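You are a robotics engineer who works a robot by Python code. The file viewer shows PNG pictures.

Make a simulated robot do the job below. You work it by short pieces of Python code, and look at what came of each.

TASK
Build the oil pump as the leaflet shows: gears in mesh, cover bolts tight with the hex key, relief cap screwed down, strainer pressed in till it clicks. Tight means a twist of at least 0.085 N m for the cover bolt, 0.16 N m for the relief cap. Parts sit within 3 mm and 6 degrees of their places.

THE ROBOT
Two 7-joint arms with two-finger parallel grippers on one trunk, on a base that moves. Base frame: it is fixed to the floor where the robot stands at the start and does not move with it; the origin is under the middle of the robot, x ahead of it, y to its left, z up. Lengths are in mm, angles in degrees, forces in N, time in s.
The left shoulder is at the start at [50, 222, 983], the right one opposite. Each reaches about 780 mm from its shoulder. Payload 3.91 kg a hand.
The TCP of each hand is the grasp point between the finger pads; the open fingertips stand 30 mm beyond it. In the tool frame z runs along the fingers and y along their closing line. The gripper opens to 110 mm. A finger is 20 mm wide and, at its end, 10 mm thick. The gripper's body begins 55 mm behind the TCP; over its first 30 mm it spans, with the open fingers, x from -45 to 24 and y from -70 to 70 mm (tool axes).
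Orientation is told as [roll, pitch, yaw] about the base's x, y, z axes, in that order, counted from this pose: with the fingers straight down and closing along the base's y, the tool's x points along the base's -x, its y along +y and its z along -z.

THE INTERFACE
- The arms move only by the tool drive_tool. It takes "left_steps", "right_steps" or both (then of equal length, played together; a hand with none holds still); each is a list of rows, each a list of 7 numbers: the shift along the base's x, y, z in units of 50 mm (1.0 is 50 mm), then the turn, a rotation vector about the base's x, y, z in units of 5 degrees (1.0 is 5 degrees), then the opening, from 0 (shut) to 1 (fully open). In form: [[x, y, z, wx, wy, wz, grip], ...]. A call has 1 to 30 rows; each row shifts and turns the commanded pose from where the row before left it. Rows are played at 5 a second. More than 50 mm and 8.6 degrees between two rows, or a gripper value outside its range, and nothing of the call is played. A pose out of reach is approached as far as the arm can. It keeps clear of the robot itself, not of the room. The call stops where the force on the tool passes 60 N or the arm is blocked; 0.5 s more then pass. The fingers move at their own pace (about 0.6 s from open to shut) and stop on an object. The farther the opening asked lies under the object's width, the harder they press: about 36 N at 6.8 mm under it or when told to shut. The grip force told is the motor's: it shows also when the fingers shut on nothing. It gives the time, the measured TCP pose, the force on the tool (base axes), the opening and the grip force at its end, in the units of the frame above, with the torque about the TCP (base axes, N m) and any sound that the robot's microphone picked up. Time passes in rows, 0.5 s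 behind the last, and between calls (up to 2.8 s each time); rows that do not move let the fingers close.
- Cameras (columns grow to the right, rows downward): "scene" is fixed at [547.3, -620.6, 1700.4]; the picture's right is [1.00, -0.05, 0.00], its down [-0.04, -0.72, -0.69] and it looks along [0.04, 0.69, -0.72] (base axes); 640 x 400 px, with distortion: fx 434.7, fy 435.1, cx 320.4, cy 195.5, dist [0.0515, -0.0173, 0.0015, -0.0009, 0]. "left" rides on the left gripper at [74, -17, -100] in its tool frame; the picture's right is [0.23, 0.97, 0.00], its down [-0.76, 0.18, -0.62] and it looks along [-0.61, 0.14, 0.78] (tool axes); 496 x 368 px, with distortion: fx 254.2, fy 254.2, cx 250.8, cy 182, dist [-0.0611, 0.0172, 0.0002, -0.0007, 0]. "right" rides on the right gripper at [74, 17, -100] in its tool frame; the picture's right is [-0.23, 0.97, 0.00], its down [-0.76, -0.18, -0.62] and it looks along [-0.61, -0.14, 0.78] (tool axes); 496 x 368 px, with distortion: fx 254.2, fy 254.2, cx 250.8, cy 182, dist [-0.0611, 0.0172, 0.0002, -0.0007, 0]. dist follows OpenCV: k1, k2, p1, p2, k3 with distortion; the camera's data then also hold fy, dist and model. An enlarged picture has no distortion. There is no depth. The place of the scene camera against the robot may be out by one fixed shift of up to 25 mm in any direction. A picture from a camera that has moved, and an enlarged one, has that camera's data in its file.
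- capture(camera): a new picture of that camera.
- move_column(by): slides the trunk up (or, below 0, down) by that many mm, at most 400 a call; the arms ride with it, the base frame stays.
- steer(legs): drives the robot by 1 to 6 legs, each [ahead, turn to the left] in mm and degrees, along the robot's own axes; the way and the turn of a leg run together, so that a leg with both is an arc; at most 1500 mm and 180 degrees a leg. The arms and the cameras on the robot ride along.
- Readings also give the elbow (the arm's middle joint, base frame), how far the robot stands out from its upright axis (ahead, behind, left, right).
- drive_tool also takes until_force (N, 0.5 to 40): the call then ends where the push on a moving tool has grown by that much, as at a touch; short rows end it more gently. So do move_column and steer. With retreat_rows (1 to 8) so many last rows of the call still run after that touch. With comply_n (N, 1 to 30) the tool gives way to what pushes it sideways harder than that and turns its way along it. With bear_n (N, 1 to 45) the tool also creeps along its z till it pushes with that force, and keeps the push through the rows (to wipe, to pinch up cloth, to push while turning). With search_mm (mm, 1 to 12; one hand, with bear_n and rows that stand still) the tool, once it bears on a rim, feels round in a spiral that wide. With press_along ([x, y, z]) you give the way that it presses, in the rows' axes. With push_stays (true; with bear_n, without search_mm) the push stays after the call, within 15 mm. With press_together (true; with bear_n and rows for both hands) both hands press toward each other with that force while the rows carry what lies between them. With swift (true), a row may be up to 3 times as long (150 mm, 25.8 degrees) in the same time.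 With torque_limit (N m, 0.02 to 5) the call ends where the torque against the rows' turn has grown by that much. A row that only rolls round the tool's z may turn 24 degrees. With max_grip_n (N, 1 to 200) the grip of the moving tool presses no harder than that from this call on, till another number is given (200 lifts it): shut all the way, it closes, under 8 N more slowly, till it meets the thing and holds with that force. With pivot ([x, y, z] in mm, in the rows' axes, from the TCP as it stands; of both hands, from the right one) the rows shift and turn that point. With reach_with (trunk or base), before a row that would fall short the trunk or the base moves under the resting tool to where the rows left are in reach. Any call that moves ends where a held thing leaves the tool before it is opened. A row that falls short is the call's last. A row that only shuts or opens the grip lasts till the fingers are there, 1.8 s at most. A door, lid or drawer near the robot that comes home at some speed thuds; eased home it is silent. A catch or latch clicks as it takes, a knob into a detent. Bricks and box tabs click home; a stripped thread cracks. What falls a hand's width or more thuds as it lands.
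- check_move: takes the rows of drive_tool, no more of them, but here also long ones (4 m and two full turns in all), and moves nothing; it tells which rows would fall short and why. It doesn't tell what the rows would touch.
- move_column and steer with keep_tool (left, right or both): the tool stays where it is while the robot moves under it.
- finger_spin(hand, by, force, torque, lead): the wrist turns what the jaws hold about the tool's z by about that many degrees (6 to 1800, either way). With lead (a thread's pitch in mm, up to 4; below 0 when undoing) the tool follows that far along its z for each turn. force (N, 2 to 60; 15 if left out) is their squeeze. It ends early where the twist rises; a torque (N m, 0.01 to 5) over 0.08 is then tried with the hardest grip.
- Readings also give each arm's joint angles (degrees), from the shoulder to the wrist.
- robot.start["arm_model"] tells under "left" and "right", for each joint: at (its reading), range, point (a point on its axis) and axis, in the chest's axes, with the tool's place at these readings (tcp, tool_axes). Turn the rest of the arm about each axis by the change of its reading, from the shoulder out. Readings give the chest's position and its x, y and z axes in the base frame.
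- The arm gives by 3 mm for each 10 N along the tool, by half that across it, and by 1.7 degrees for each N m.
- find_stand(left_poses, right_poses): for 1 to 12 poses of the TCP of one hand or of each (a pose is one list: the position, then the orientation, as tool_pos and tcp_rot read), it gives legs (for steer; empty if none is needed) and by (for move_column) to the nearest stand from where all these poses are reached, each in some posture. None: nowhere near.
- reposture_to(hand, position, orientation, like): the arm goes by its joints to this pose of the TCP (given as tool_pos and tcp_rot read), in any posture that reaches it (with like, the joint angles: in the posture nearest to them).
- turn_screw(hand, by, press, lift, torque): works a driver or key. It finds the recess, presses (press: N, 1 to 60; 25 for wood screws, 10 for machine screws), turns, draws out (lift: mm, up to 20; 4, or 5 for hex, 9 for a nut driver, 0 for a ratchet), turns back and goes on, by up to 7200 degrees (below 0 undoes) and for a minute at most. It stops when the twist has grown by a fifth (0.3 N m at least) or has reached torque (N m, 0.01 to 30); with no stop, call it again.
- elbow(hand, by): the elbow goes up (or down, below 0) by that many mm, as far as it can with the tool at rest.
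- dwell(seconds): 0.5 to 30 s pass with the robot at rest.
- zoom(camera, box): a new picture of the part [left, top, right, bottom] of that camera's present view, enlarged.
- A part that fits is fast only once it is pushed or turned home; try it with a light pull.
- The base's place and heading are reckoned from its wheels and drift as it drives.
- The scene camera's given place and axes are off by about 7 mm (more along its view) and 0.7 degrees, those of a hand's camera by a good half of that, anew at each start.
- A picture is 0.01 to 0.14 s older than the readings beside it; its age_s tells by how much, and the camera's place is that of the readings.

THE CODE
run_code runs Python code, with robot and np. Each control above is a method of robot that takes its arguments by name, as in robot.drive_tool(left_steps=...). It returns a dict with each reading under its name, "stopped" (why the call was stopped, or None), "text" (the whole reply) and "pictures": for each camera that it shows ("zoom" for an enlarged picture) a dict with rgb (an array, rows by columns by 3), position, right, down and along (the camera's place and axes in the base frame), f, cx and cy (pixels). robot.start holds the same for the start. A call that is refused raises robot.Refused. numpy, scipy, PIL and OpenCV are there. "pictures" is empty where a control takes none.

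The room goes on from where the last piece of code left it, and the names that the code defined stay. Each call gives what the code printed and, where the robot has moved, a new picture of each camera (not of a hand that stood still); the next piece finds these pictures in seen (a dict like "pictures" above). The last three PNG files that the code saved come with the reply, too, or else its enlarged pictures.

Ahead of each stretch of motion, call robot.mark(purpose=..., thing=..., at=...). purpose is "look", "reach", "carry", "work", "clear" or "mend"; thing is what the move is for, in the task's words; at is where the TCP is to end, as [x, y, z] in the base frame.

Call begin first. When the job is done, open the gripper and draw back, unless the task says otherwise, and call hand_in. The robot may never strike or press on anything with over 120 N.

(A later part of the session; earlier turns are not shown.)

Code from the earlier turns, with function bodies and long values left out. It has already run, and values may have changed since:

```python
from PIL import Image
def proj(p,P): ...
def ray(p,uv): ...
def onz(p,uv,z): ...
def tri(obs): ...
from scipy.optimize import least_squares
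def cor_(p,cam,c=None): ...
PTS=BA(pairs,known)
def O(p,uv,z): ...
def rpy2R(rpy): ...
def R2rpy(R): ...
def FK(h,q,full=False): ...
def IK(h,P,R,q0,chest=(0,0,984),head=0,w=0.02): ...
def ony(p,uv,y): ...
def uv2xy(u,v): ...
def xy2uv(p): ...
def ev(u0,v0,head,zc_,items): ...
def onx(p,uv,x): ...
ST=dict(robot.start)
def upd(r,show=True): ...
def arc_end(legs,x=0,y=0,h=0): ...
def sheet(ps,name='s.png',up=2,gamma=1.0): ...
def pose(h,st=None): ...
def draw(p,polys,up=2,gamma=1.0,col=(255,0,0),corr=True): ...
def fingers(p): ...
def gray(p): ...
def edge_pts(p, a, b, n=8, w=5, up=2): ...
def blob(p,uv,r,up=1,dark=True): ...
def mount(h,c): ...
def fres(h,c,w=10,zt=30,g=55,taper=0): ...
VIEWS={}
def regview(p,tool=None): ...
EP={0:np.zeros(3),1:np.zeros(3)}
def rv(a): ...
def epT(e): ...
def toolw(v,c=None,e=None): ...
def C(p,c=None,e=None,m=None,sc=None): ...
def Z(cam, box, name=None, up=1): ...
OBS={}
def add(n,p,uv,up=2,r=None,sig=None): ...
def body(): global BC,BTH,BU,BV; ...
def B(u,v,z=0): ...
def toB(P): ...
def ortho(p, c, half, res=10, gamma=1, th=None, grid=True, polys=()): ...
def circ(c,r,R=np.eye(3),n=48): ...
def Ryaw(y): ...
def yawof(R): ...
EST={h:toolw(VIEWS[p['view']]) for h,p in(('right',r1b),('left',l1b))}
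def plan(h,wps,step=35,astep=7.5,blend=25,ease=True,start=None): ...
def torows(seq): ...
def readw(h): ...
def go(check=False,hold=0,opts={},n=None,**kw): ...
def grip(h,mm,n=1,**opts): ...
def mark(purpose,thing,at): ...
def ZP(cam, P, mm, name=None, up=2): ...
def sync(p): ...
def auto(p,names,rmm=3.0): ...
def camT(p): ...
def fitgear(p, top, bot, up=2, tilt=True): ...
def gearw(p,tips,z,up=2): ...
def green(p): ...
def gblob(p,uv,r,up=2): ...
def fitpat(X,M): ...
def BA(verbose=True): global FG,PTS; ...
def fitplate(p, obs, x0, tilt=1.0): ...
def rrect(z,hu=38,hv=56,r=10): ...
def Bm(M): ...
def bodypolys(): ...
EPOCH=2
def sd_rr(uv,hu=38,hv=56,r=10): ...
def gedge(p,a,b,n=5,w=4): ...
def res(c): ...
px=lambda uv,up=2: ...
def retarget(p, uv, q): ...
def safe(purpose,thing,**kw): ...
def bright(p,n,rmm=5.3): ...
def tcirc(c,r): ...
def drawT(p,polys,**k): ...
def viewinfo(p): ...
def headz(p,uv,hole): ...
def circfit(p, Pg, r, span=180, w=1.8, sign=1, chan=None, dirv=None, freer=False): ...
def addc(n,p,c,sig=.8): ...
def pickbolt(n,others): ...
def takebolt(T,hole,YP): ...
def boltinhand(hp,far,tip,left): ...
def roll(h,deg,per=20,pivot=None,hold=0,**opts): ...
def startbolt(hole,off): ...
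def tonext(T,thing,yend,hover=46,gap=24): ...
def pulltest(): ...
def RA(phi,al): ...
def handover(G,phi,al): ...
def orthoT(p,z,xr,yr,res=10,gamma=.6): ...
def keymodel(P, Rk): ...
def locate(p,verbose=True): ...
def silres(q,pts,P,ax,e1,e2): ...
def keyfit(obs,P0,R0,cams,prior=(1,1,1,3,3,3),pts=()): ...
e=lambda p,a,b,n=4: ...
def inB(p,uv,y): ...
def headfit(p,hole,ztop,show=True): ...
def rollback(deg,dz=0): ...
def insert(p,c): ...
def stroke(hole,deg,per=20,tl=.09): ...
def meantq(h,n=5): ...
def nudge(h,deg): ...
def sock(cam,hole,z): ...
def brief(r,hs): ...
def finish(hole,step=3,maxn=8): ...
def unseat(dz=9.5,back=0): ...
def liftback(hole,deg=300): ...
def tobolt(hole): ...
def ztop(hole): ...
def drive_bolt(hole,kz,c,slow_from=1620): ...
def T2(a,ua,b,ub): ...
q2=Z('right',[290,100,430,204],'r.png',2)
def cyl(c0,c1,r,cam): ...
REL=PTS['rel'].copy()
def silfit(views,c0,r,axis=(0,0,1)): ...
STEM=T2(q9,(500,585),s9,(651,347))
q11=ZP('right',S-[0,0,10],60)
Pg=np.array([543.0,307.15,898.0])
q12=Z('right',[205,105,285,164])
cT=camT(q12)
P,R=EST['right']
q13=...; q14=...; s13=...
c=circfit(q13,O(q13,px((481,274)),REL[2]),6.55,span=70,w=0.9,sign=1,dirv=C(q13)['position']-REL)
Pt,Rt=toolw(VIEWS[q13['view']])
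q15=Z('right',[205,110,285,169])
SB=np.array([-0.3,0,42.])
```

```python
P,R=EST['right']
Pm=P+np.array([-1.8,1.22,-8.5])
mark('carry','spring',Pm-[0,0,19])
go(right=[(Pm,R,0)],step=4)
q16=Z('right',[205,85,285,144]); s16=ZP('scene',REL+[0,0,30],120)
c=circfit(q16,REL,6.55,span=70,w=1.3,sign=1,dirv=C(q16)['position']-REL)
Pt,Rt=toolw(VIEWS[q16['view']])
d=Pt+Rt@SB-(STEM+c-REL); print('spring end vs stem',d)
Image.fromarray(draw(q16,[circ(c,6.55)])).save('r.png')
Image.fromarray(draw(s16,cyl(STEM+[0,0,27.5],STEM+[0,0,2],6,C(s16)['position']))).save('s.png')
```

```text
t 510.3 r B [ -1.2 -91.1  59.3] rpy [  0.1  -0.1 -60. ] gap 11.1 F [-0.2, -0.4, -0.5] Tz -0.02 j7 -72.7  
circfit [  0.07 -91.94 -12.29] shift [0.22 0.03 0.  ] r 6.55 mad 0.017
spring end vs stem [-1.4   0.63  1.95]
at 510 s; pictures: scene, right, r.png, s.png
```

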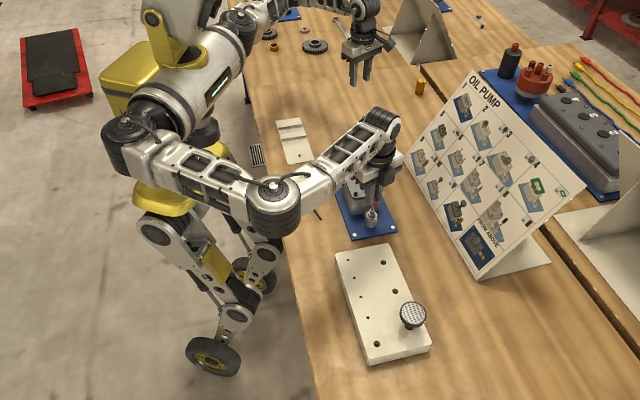

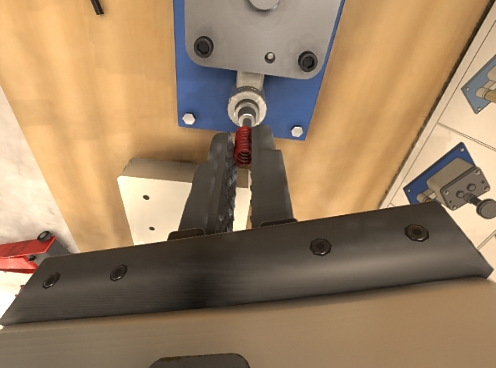

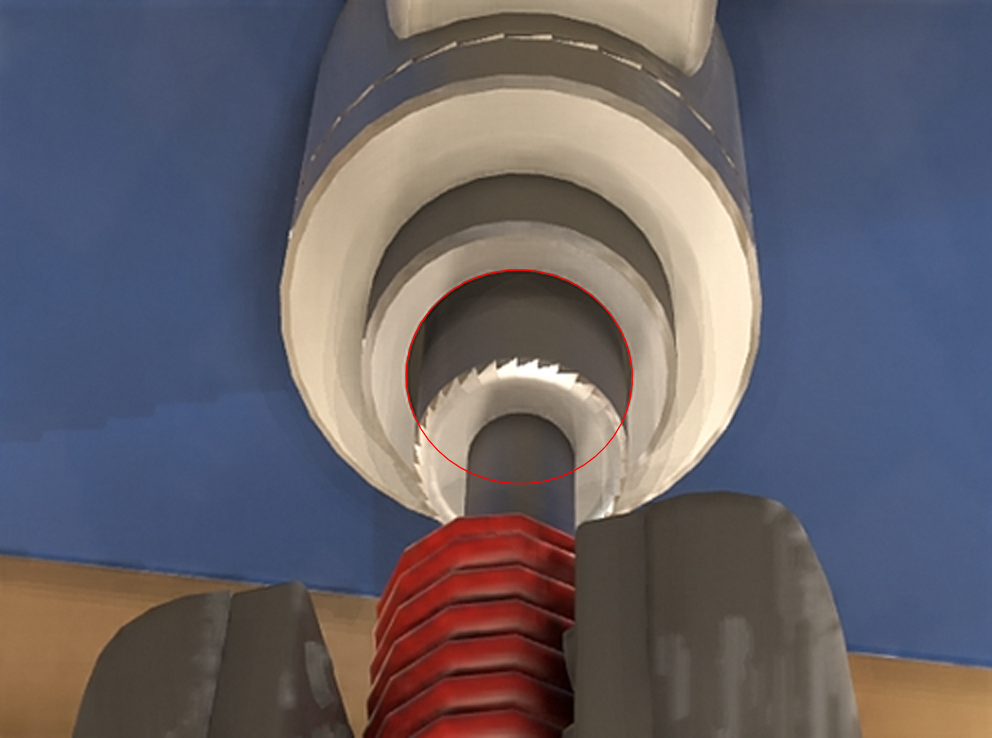

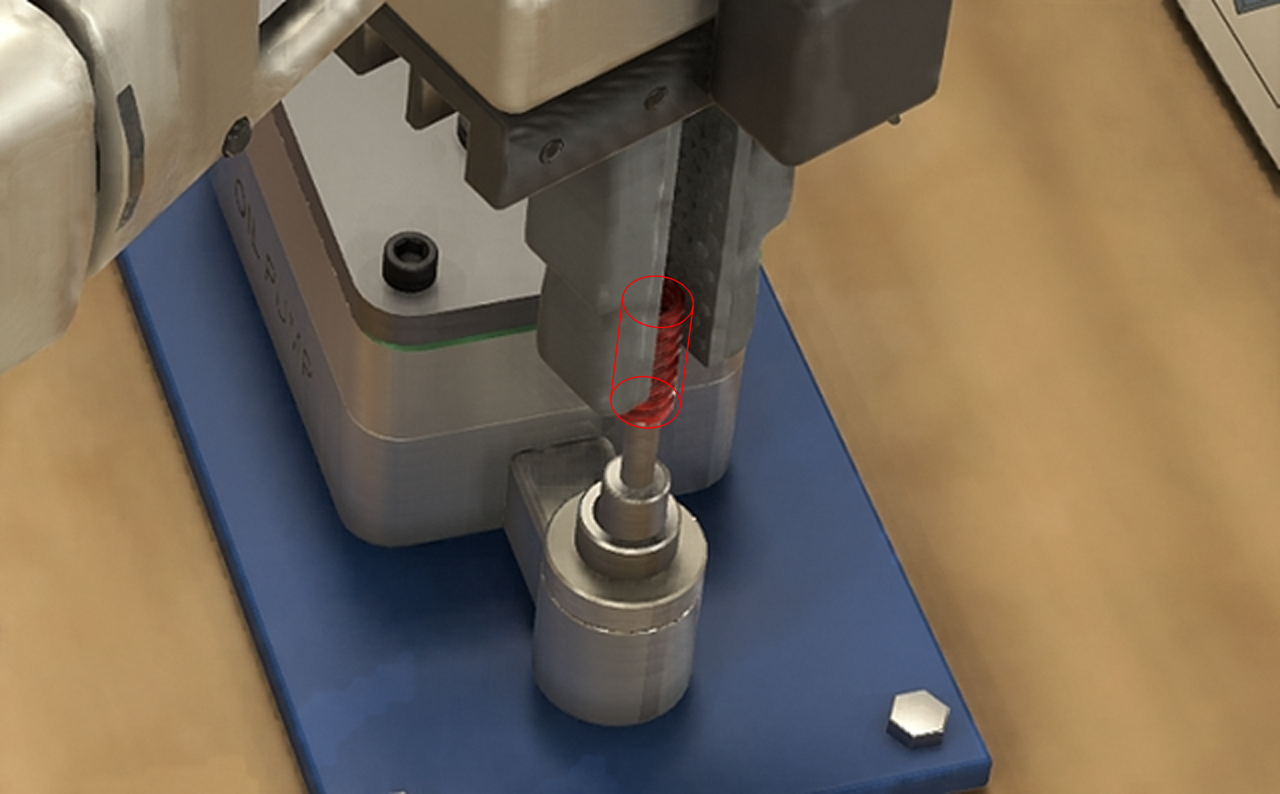

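```python
P,R=EST['right']
dd=np.array([0.6,-0.3,0])
r=go(right=[(P+dd+[0,0,-.6],R,0),(P+dd+[0,0,-20.5],R,0)],step=1.8,ease=False,blend=0.5,opts=dict(until_force=2.5))
q17=Z('right',[205,105,285,164],'r.png',2); s17=ZP('scene',REL+[0,0,30],120,'s.png')
```

```text
t 513.5 r B [ -0.4 -92.1  40.1] rpy [  0.1  -0.1 -60. ] gap 11.1 F [0.0, -0.7, -0.4] Tz -0.01 j7 -73.1 stopped in row 12 (right hand): the force on the tool changed by as much as 
  est reset right
at 513 s; pictures: scene, right, r.png, s.png
```

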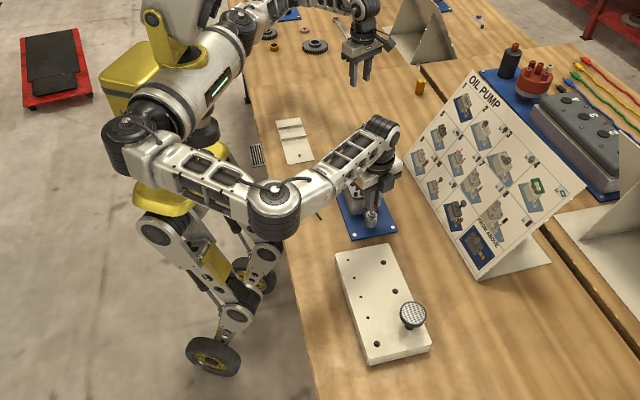

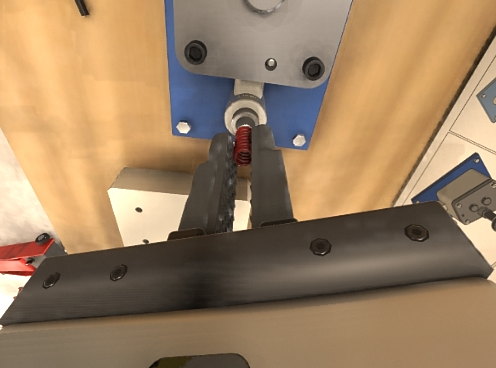

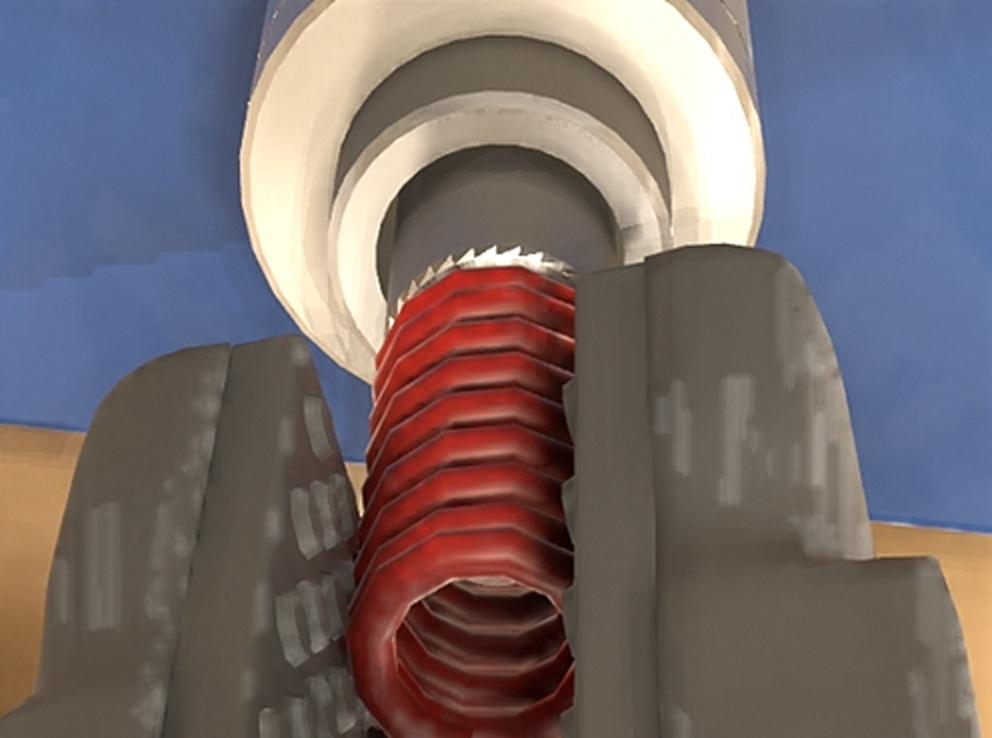

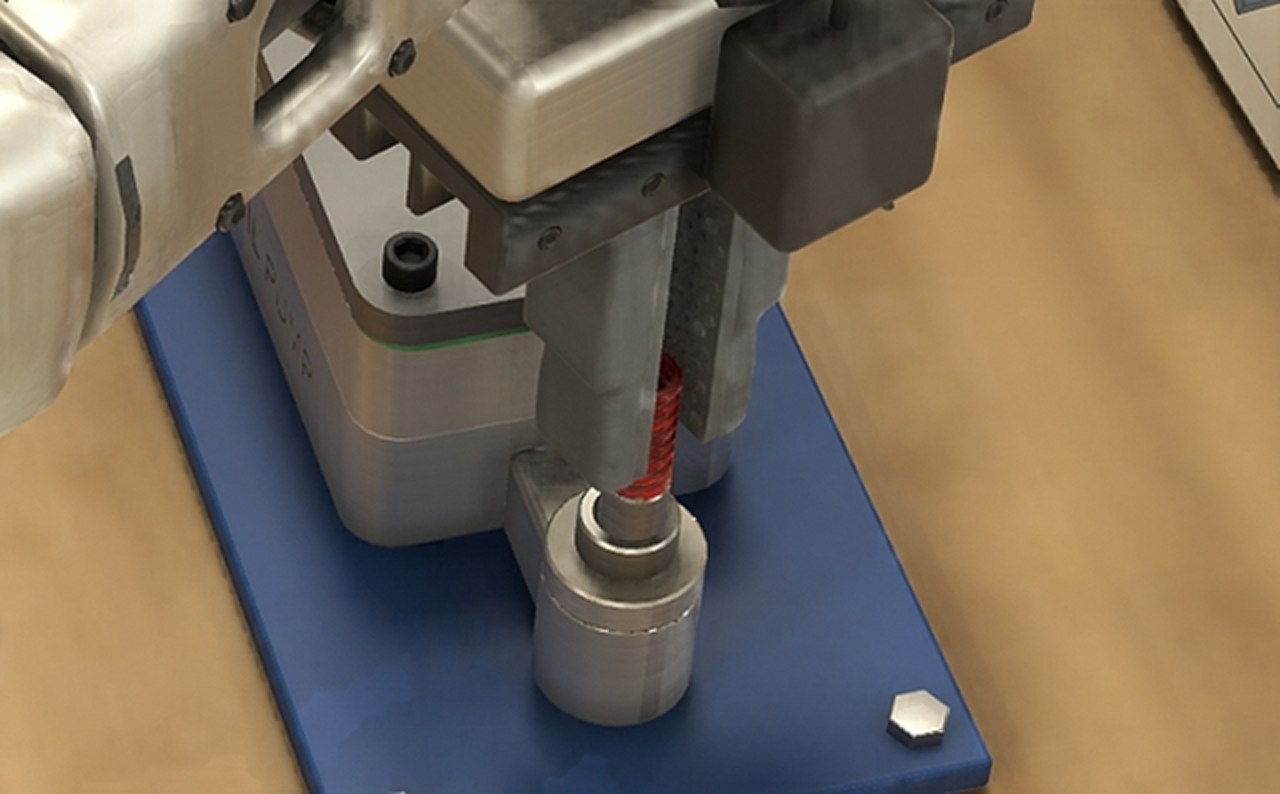

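```python
P,R=EST['right']
mark('clear','spring',P+[0,0,45])
grip('right',22)
go(right=[(P+[0,0,45],R,30)],step=20)
q18=Z('right',[205,80,285,139],'r.png',2); s18=ZP('scene',REL+[0,0,30],120,'s.png')
s_st2=ZP('scene',np.array([747,-247,915.]),140,'s2.png')
s_cap=ZP('scene',PTS['cap']-[0,0,25],140)
```

```text
t 514.0 r B [ -0.4 -92.1  40.1] rpy [  0.1  -0.1 -60. ] gap 21.9 F [-0.3, 0.2, 0.8] Tz 0.0 j7 -73.1  
t 515.2 r B [ -0.8 -92.8  85.9] rpy [  0.2  -0.1 -60. ] gap 29.3 F [0.6, -1.3, -0.2] Tz 0.02 j7 -72.7
at 515 s; pictures: scene, right, r.png, s.png, s2.png
```

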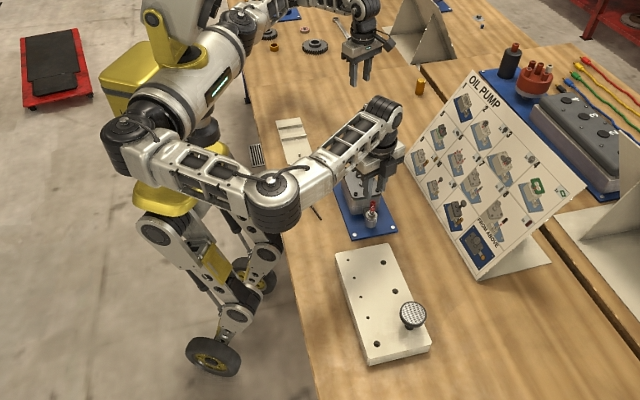

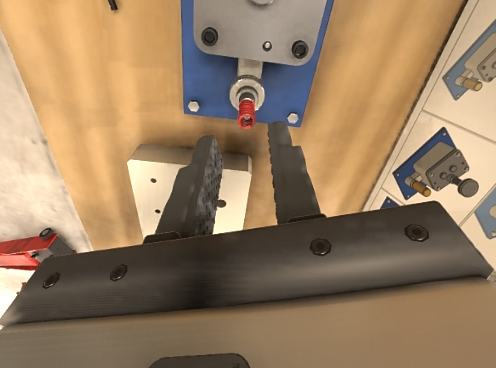

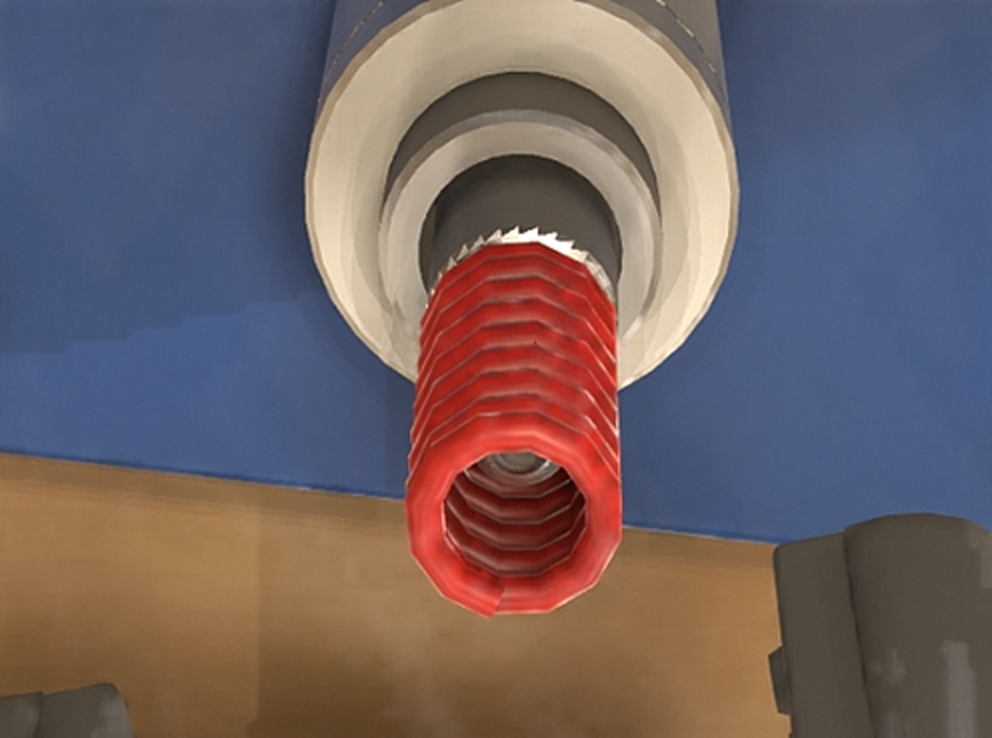

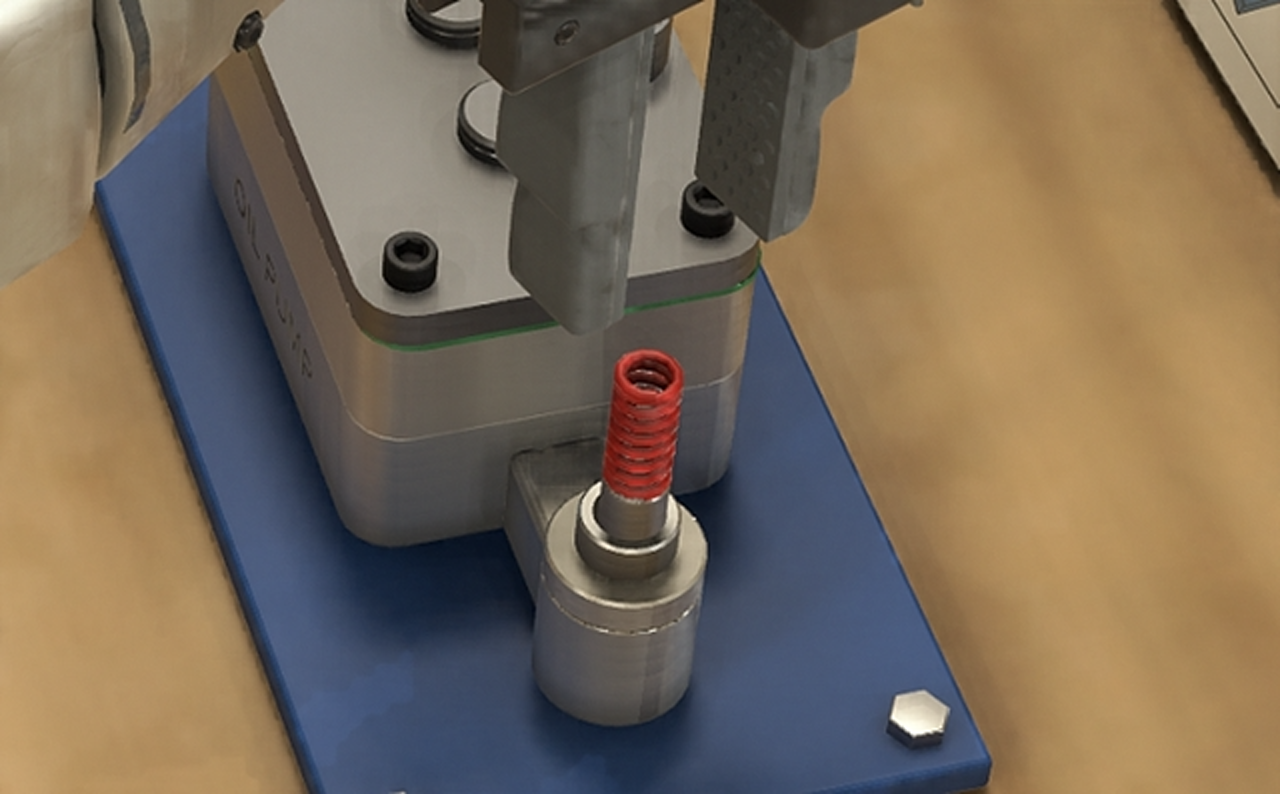

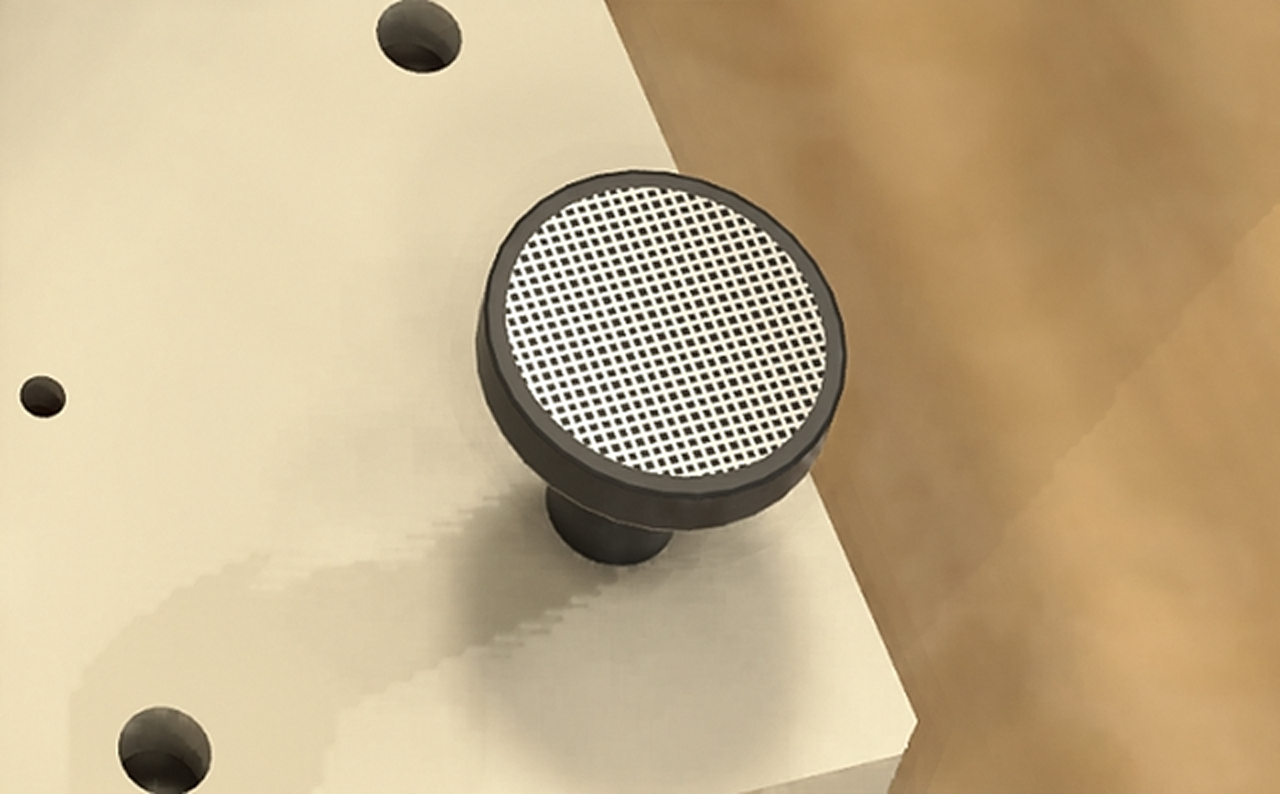

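```python
def silfit2(views,c0,r0,freer=True):
    def f(x):
        out=[]
        for p,pts in views:
            q=C(p)
            for u in pts:
                X=onz(q,px(u),x[2]); out.append((np.linalg.norm(X[:2]-x[:2])-x[3]))
        return out+[(x[3]-r0)*(0 if freer else 20)]
    s=least_squares(f,np.r_[c0,r0]); print('fit',np.round(s.x,2),'res',np.round(s.fun,2)); return s.x
x=silfit2([(q2,[(560,323),(733,465),(432,705),(242,570),(350,392),(640,630)]),(s_st2,[(645,186),(827,350),(688,477),(505,315)])],[750,-245,920],22)
STR=x[:3]
xb=silfit2([(q2,[(340,189),(248,270),(280,207),(400,208)]),(s_st2,[(620,565),(546,505),(575,552),(660,550)])],[750,-245,881],9)
Image.fromarray(draw(q2,cyl(STR,STR-[0,0,10],25,C(q2)['position'])+cyl(xb[:3],xb[:3]+[0,0,20],xb[3],C(q2)['position']))).save('r.png')
Image.fromarray(draw(s_cap,cyl(PTS['cap'],PTS['cap']-[0,0,48],12,C(s_cap)['position']))).save('s.png')
print(toB(STR))
Re,te=epT(EP[EPOCH]); ch=Re@np.array(ST['chest position'])+te; print(ch,EP)
def reach(h,P,y,head,q0,dz=0,c=ch):
    q,e=IK(h,P,Ryaw(y),q0,chest=c+[0,0,dz],head=head); return np.round(q),round(e,1)
qr=ST['right_joint angles']; ql=ST['left_joint angles']
for head in (-10,-20.6,-30,-35,-40,-45):
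    print(head,'R str',reach('right',STR+[0,0,20],-60,head,qr),'R boss',reach('right',PTS['boss']+[0,0,70],-60,head,qr),'\n    L cap',reach('left',PTS['cap']+[0,0,8],120,head,ql),'L rel',reach('left',REL+[0,0,60],120,head,ql))
```

```text
fit [ 748.26 -246.23  934.48   22.16] res [ 0.14  0.3  -0.17 -0.42 -0.42  0.41 -0.48 -0.45  0.58  0.5   0.  ]
fit [ 748.03 -246.08  881.62    9.54] res [-0.45 -0.57  0.03  0.27  0.14  0.22  0.51 -0.14  0.  ]
[ -14.26 -379.95   22.1 ]
[ 275.39  220.01 1174.7 ] {0: array([ 5.14, -7.48, -0.28]), 1: array([0., 0., 0.]), 2: array([-1.65, -7.01, -0.98])}
-10 R str (array([  90.,   48.,  -96.,   63.,  -87.,   84., -115.]), np.float64(0.0)) R boss (array([ 102.,   13., -102.,   86.,  -77.,   82.,  -59.]), np.float64(0.0)) 
    L cap (array([  80.,   30.,  -73.,    8., -104.,   78.,  -73.]), np.float64(30.2)) L rel (array([ 92.,  -8., -98.,  61., -84.,  83.,  19.]), np.float64(0.0))
-20.6 R str (array([  89.,   26.,  -96.,   43.,  -86.,   85., -124.]), np.float64(0.0)) R boss (array([ 100.,   -2., -100.,   73.,  -77.,   83.,  -68.]), np.float64(0.0)) 
    L cap (array([  78.,   43.,  -70.,    8., -103.,   82.,  -76.]), np.float64(9.0)) L rel (array([  94.,    7., -101.,   76.,  -83.,   81.,   29.]), np.float64(0.0))
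-30 R str (array([  87.,   -1.,  -88.,    8.,  -93.,   86., -141.]), np.float64(6.5)) R boss (array([ 98., -15., -97.,  59., -79.,  86., -76.]), np.float64(0.0)) 
    L cap (array([ 75.,  64., -84.,  25., -86.,  81., -70.]), np.float64(0.0)) L rel (array([  95.,   21., -102.,   88.,  -85.,   80.,   36.]), np.float64(0.0))
-35 R str (array([  87.,   -7.,  -88.,    8.,  -93.,   83., -141.]), np.float64(20.8)) R boss (array([ 96., -23., -95.,  51., -81.,  88., -81.]), np.float64(0.0)) 
    L cap (array([ 69.,  75., -80.,  33., -85.,  80., -68.]), np.float64(0.0)) L rel (array([  95.,   29., -102.,   94.,  -86.,   80.,   39.]), np.float64(0.0))
-40 R str (array([  87.,  -12.,  -88.,    8.,  -93.,   80., -141.]), np.float64(35.3)) R boss (array([ 93., -23., -90.,  56., -87.,  87., -81.]), np.float64(20.4)) 
    L cap (array([ 57.,  83., -71.,  37., -81.,  79., -68.]), np.float64(0.0)) L rel (array([  95.,   37., -101.,  100.,  -87.,   81.,   42.]), np.float64(0.0))
-45 R str (array([  87.,  -16.,  -89.,    8.,  -93.,   77., -141.]), np.float64(49.8)) R boss (array([ 93., -23., -90.,  61., -87.,  82., -81.]), np.float64(41.1)) 
    L cap (array([ 12.,  91., -41.,  39., -66.,  73., -70.]), np.float64(0.0)) L rel (array([  95.,   45., -101.,  105.,  -89.,   82.,   45.]), np.float64(0.0))
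at 515 s; pictures: r.png, s.png
```

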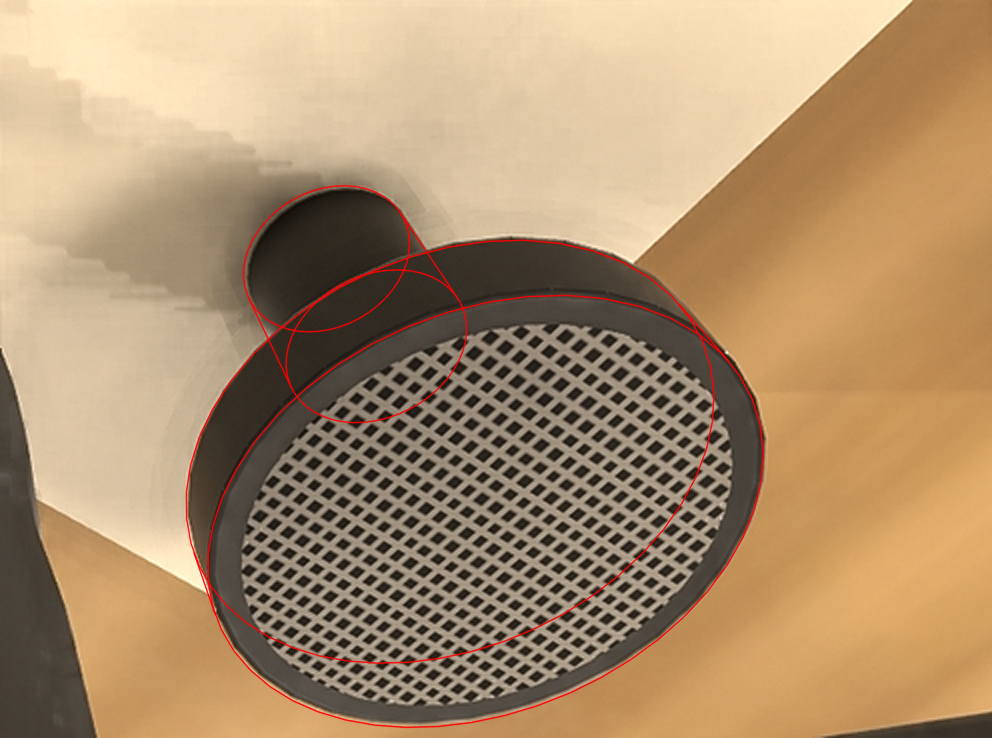

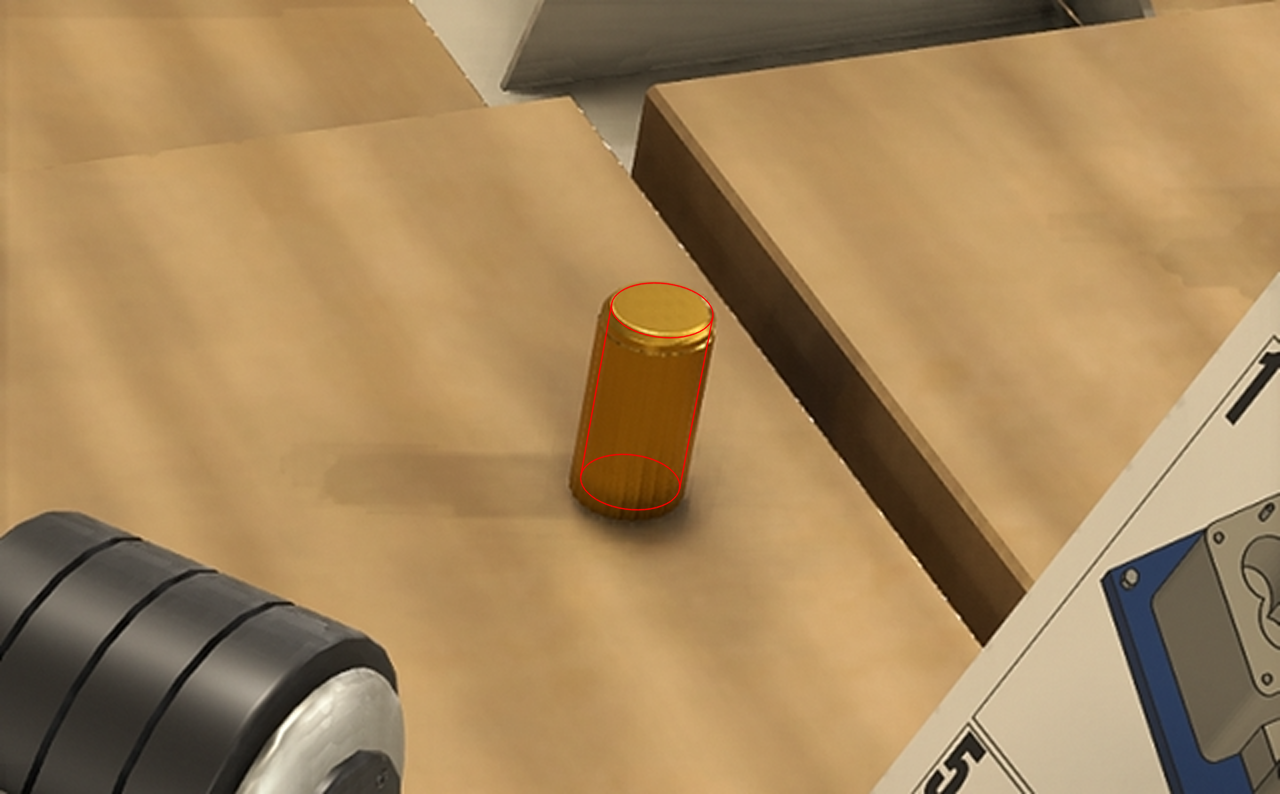

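```python
safe('reach','strainer',right=[(STR+[0,25,66],-68,68),(STR+[0,0,45],-70,70)])
q19=ZP('right',STR-[0,0,10],100)
Image.fromarray(draw(q19,[circ(STR,22.1),circ(STR,25),circ(xb[:3],9.2)])).save('r.png')
print(ST['right_joint angles'],toolw(VIEWS[q19['view']])[0],EST['right'][0])
```

```text
t 517.8 r B [ -14.6 -380.2   68.2] rpy [  0.1   0.2 -69.8] gap 69.5 F [0.3, -0.6, -0.3] Tz 0.02 j7 -114.0  
[88.0, 26.1, -85.8, 43.1, -93.4, 90.9, -114.0] [ 747.93 -246.52  980.61] [ 748.26 -246.23  979.48]
at 518 s; pictures: scene, right, r.png
```

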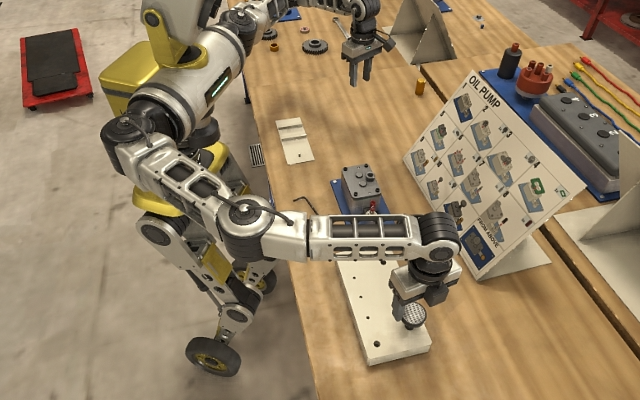

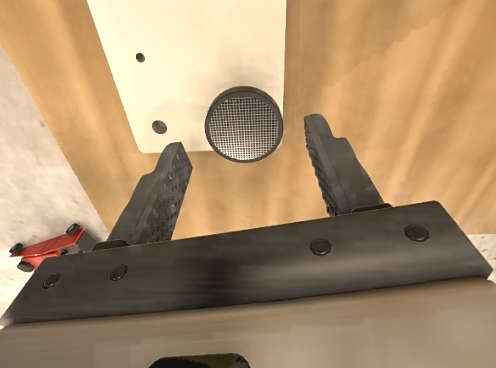

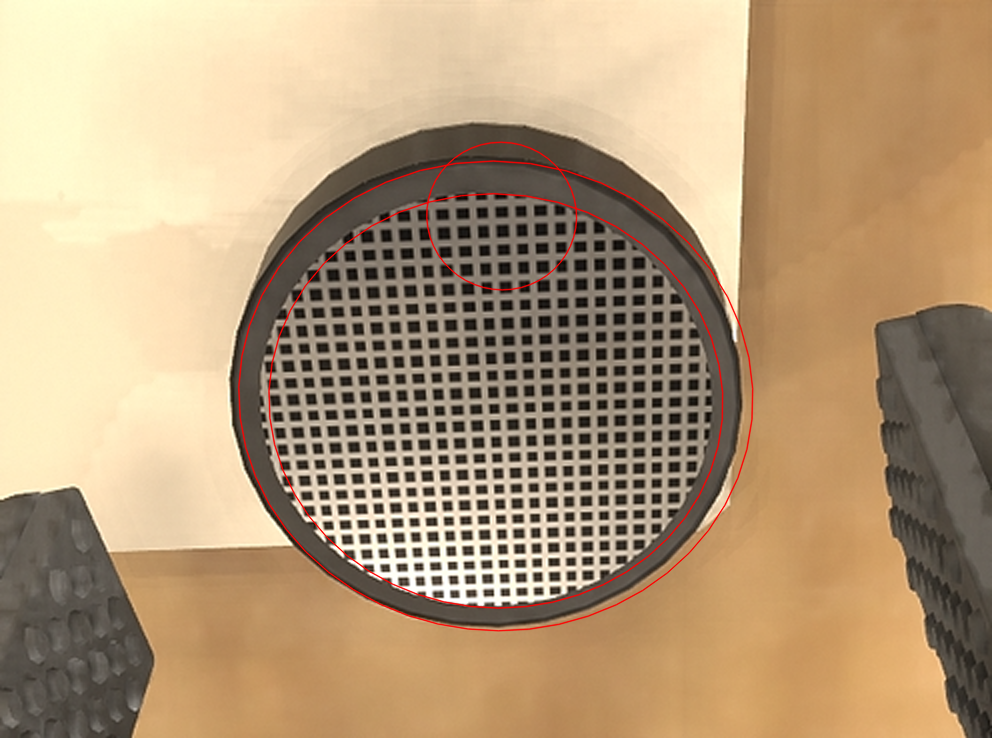

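```python
c=circfit(q19,STR,22.05,span=180,w=1.6,sign=-1)
sync(q19)
Pg=c+[0,0,0.5]
safe('reach','strainer',right=[(Pg+[0,0,20],-70,66),(Pg,-70,60)],step=14)
q20=Z('right',[165,95,325,214]); cT=camT(q20)
Image.fromarray(drawT(q20,[circ([0,0,0.5],22.05),circ([0,0,0.5],25),circ([0,0,10.5],25),circ([0,0,53.5],9.2)])).save('r.png')
print(toolw(VIEWS[q20['view']])[0]-Pg)
```

```text
circfit [ -15.21 -379.74   22.1 ] shift [-0.98  0.04  0.  ] r 22.05 mad 0.191
t 519.1 r B [ -15.4 -379.    21. ] rpy [ -0.1   0.  -69.8] gap 60.3 F [-0.3, 0.0, 0.0] Tz 0.02 j7 -114.0  
[ 0.14 -0.11 -0.95]
at 519 s; pictures: scene, right, r.png
```

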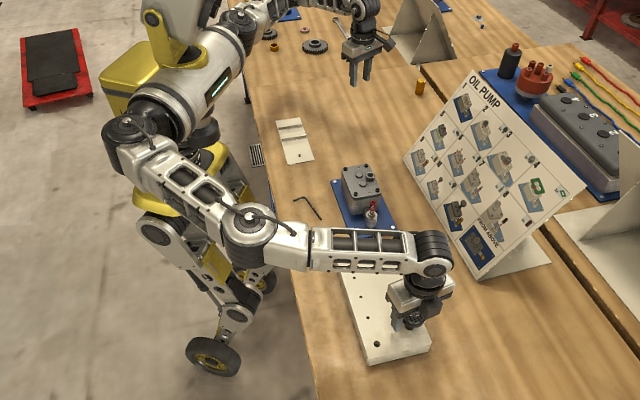

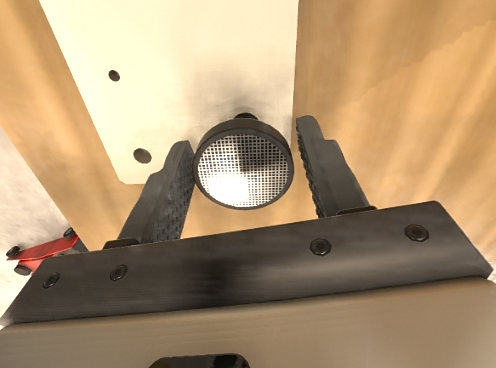

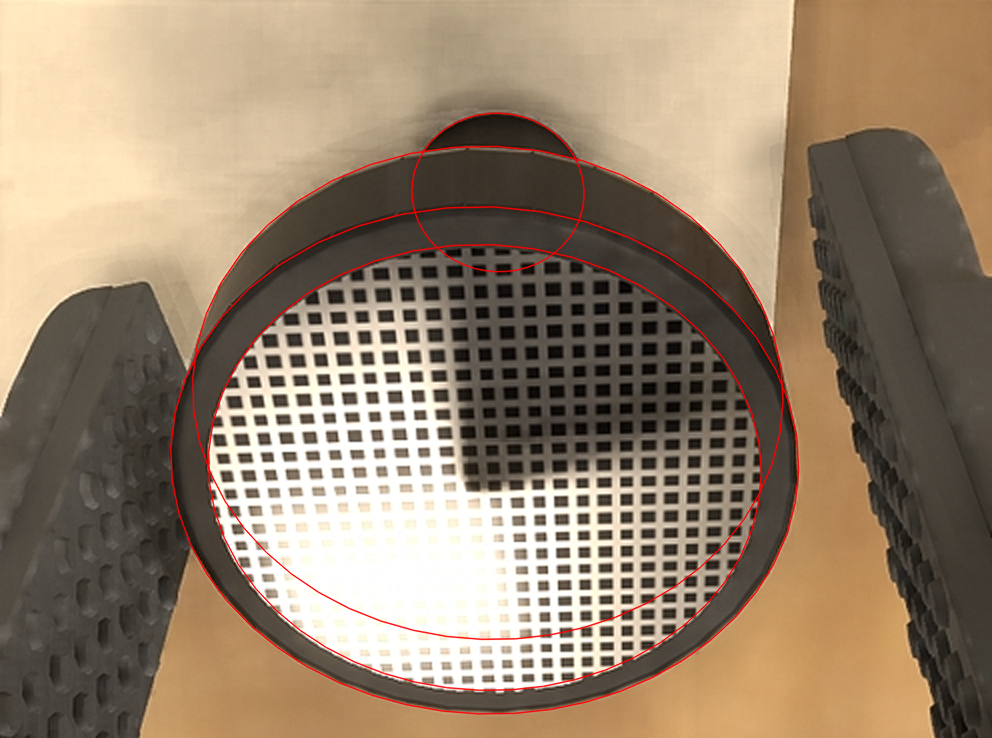

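```python
grip('right',0,max_grip_n=200)
print(ST['right_grasp_force'])
P,R=EST['right']
safe('carry','strainer',right=[(P+[0,0,60],R,0)],step=14)
q21=Z('right',[165,75,325,194]); cT=camT(q21)
Image.fromarray(drawT(q21,[circ([0,0,0.5],22.05),circ([0,0,0.5],25),circ([0,0,10.5],25),circ([0,0,53.5],9.2)])).save('r.png')
s21=ZP('scene',P+[0,0,0],160,'s.png')
s22=Z('scene',[130,120,330,330],'s2.png',2)
```

```text
t 520.0 r B [ -16.1 -379.8   23. ] rpy [ -0.2  -0.2 -70.1] gap 47.9 F [-0.4, 0.5, 0.5] Tz 0.02 j7 -113.7  
35.9
t 521.5 r B [ -15.1 -379.2   83.1] rpy [ -0.2  -0.2 -70.1] gap 47.9 F [-0.1, -0.9, -0.4] Tz 0.02 j7 -113.1
at 522 s; pictures: scene, right, r.png, s.png, s2.png
```

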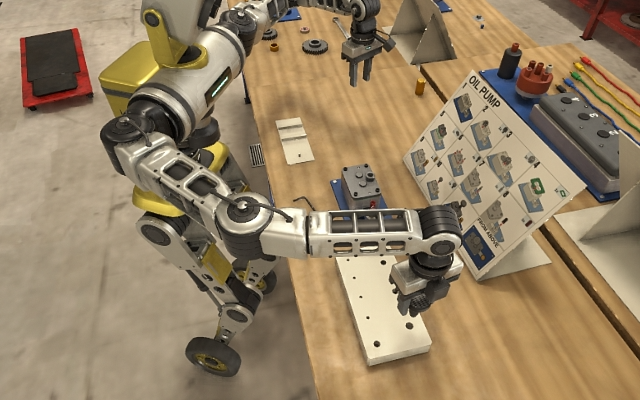

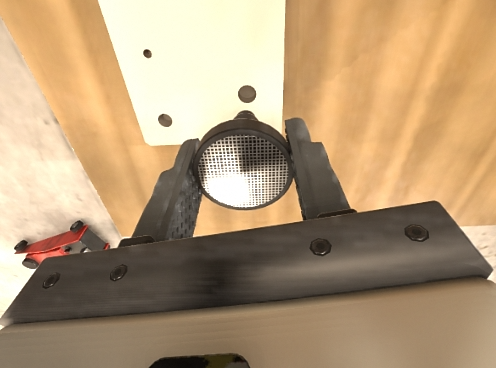

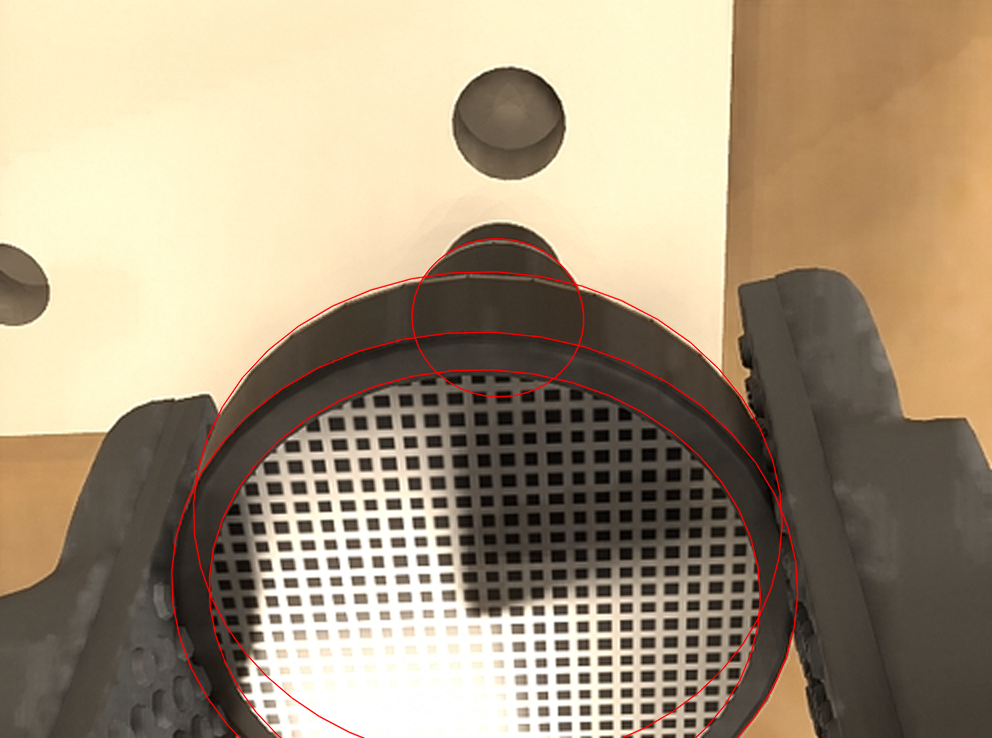

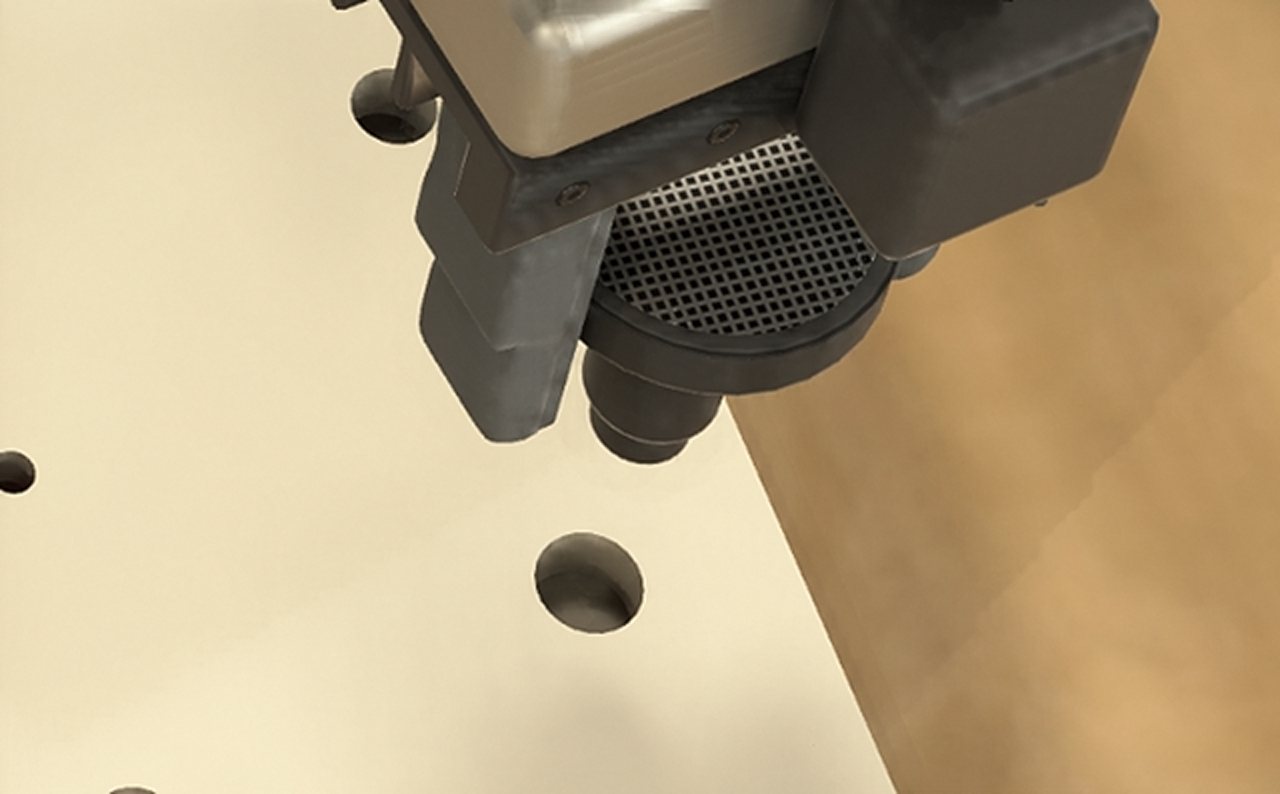

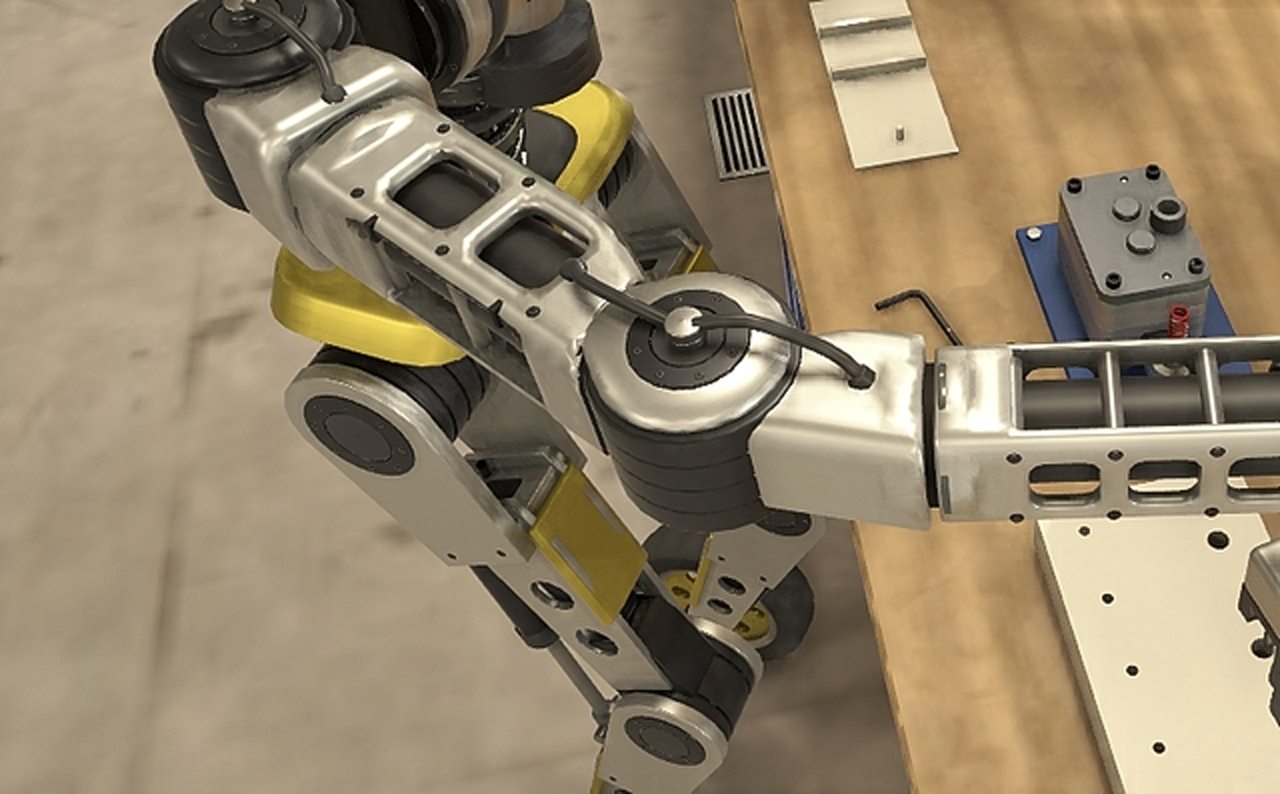

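```python
CAP=PTS['cap'].copy()
mark('reach','relief cap',CAP+[0,0,52])
r=upd(robot.steer(legs=[[0,-12.5]],keep_tool='left'))
EPOCH=3; EP[3]=EP[2].copy()
EST['left']=readw('left'); EST['right']=readw('right')
print(toB(EST['left'][0]),toB(EST['right'][0]))
go(left=[(CAP+[-40,-25,90],120,44),(CAP+[0,0,55],120,48)],check=True)
go(left=[(CAP+[-40,-25,90],120,44),(CAP+[0,0,55],120,48),(CAP+[0,0,5],120,48)],check=True)
```

```text
time: 524.3
left_tool_pos: [721.6, 473.7, 1021.7]
left_tcp_rot: [0.1, 0.2, 125.9]
left_wrist_force: [-0.1, -0.3, 0.4]
left_torque: [-0.03, 0.01, 0.0]
left_finger_gap: 39.4
left_grasp_force: 0.0
left_joint angles: [66.6, 112.8, -65.2, 125.3, -80.9, 87.3, -8.0]
left_elbow: [510.0, 668.0, 1222.7]
right_tool_pos: [649.9, -327.2, 993.8]
right_tcp_rot: [-0.2, 0.1, -80.9]
right_wrist_force: [0.3, 0.1, 0.0]
right_torque: [-0.01, 0.01, 0.02]
right_finger_gap: 47.9
right_grasp_force: 35.8
right_joint angles: [89.3, 26.1, -85.6, 43.2, -93.3, 92.5, -113.6]
right_elbow: [376.5, -235.4, 1170.7]
trunk travel left (down, up): [-417.0, 65.0]
robot x, y, heading: [275.2, 217.6, -31.5]
stands out: [665.0, 293.0, 564.0, 393.0]
chest position: [275.6, 220.0, 1174.7]
chest axes: [[0.8505, -0.5259, -0.0001], [0.5259, 0.8505, 0.0], [0.0001, 0.0, 1.0]]
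[ 87.75 325.37 109.32] [-135.67 -447.08   81.42]
10 rows: every row is in reach
11 rows: every row is in reach
at 524 s; pictures: scene, right, left
```

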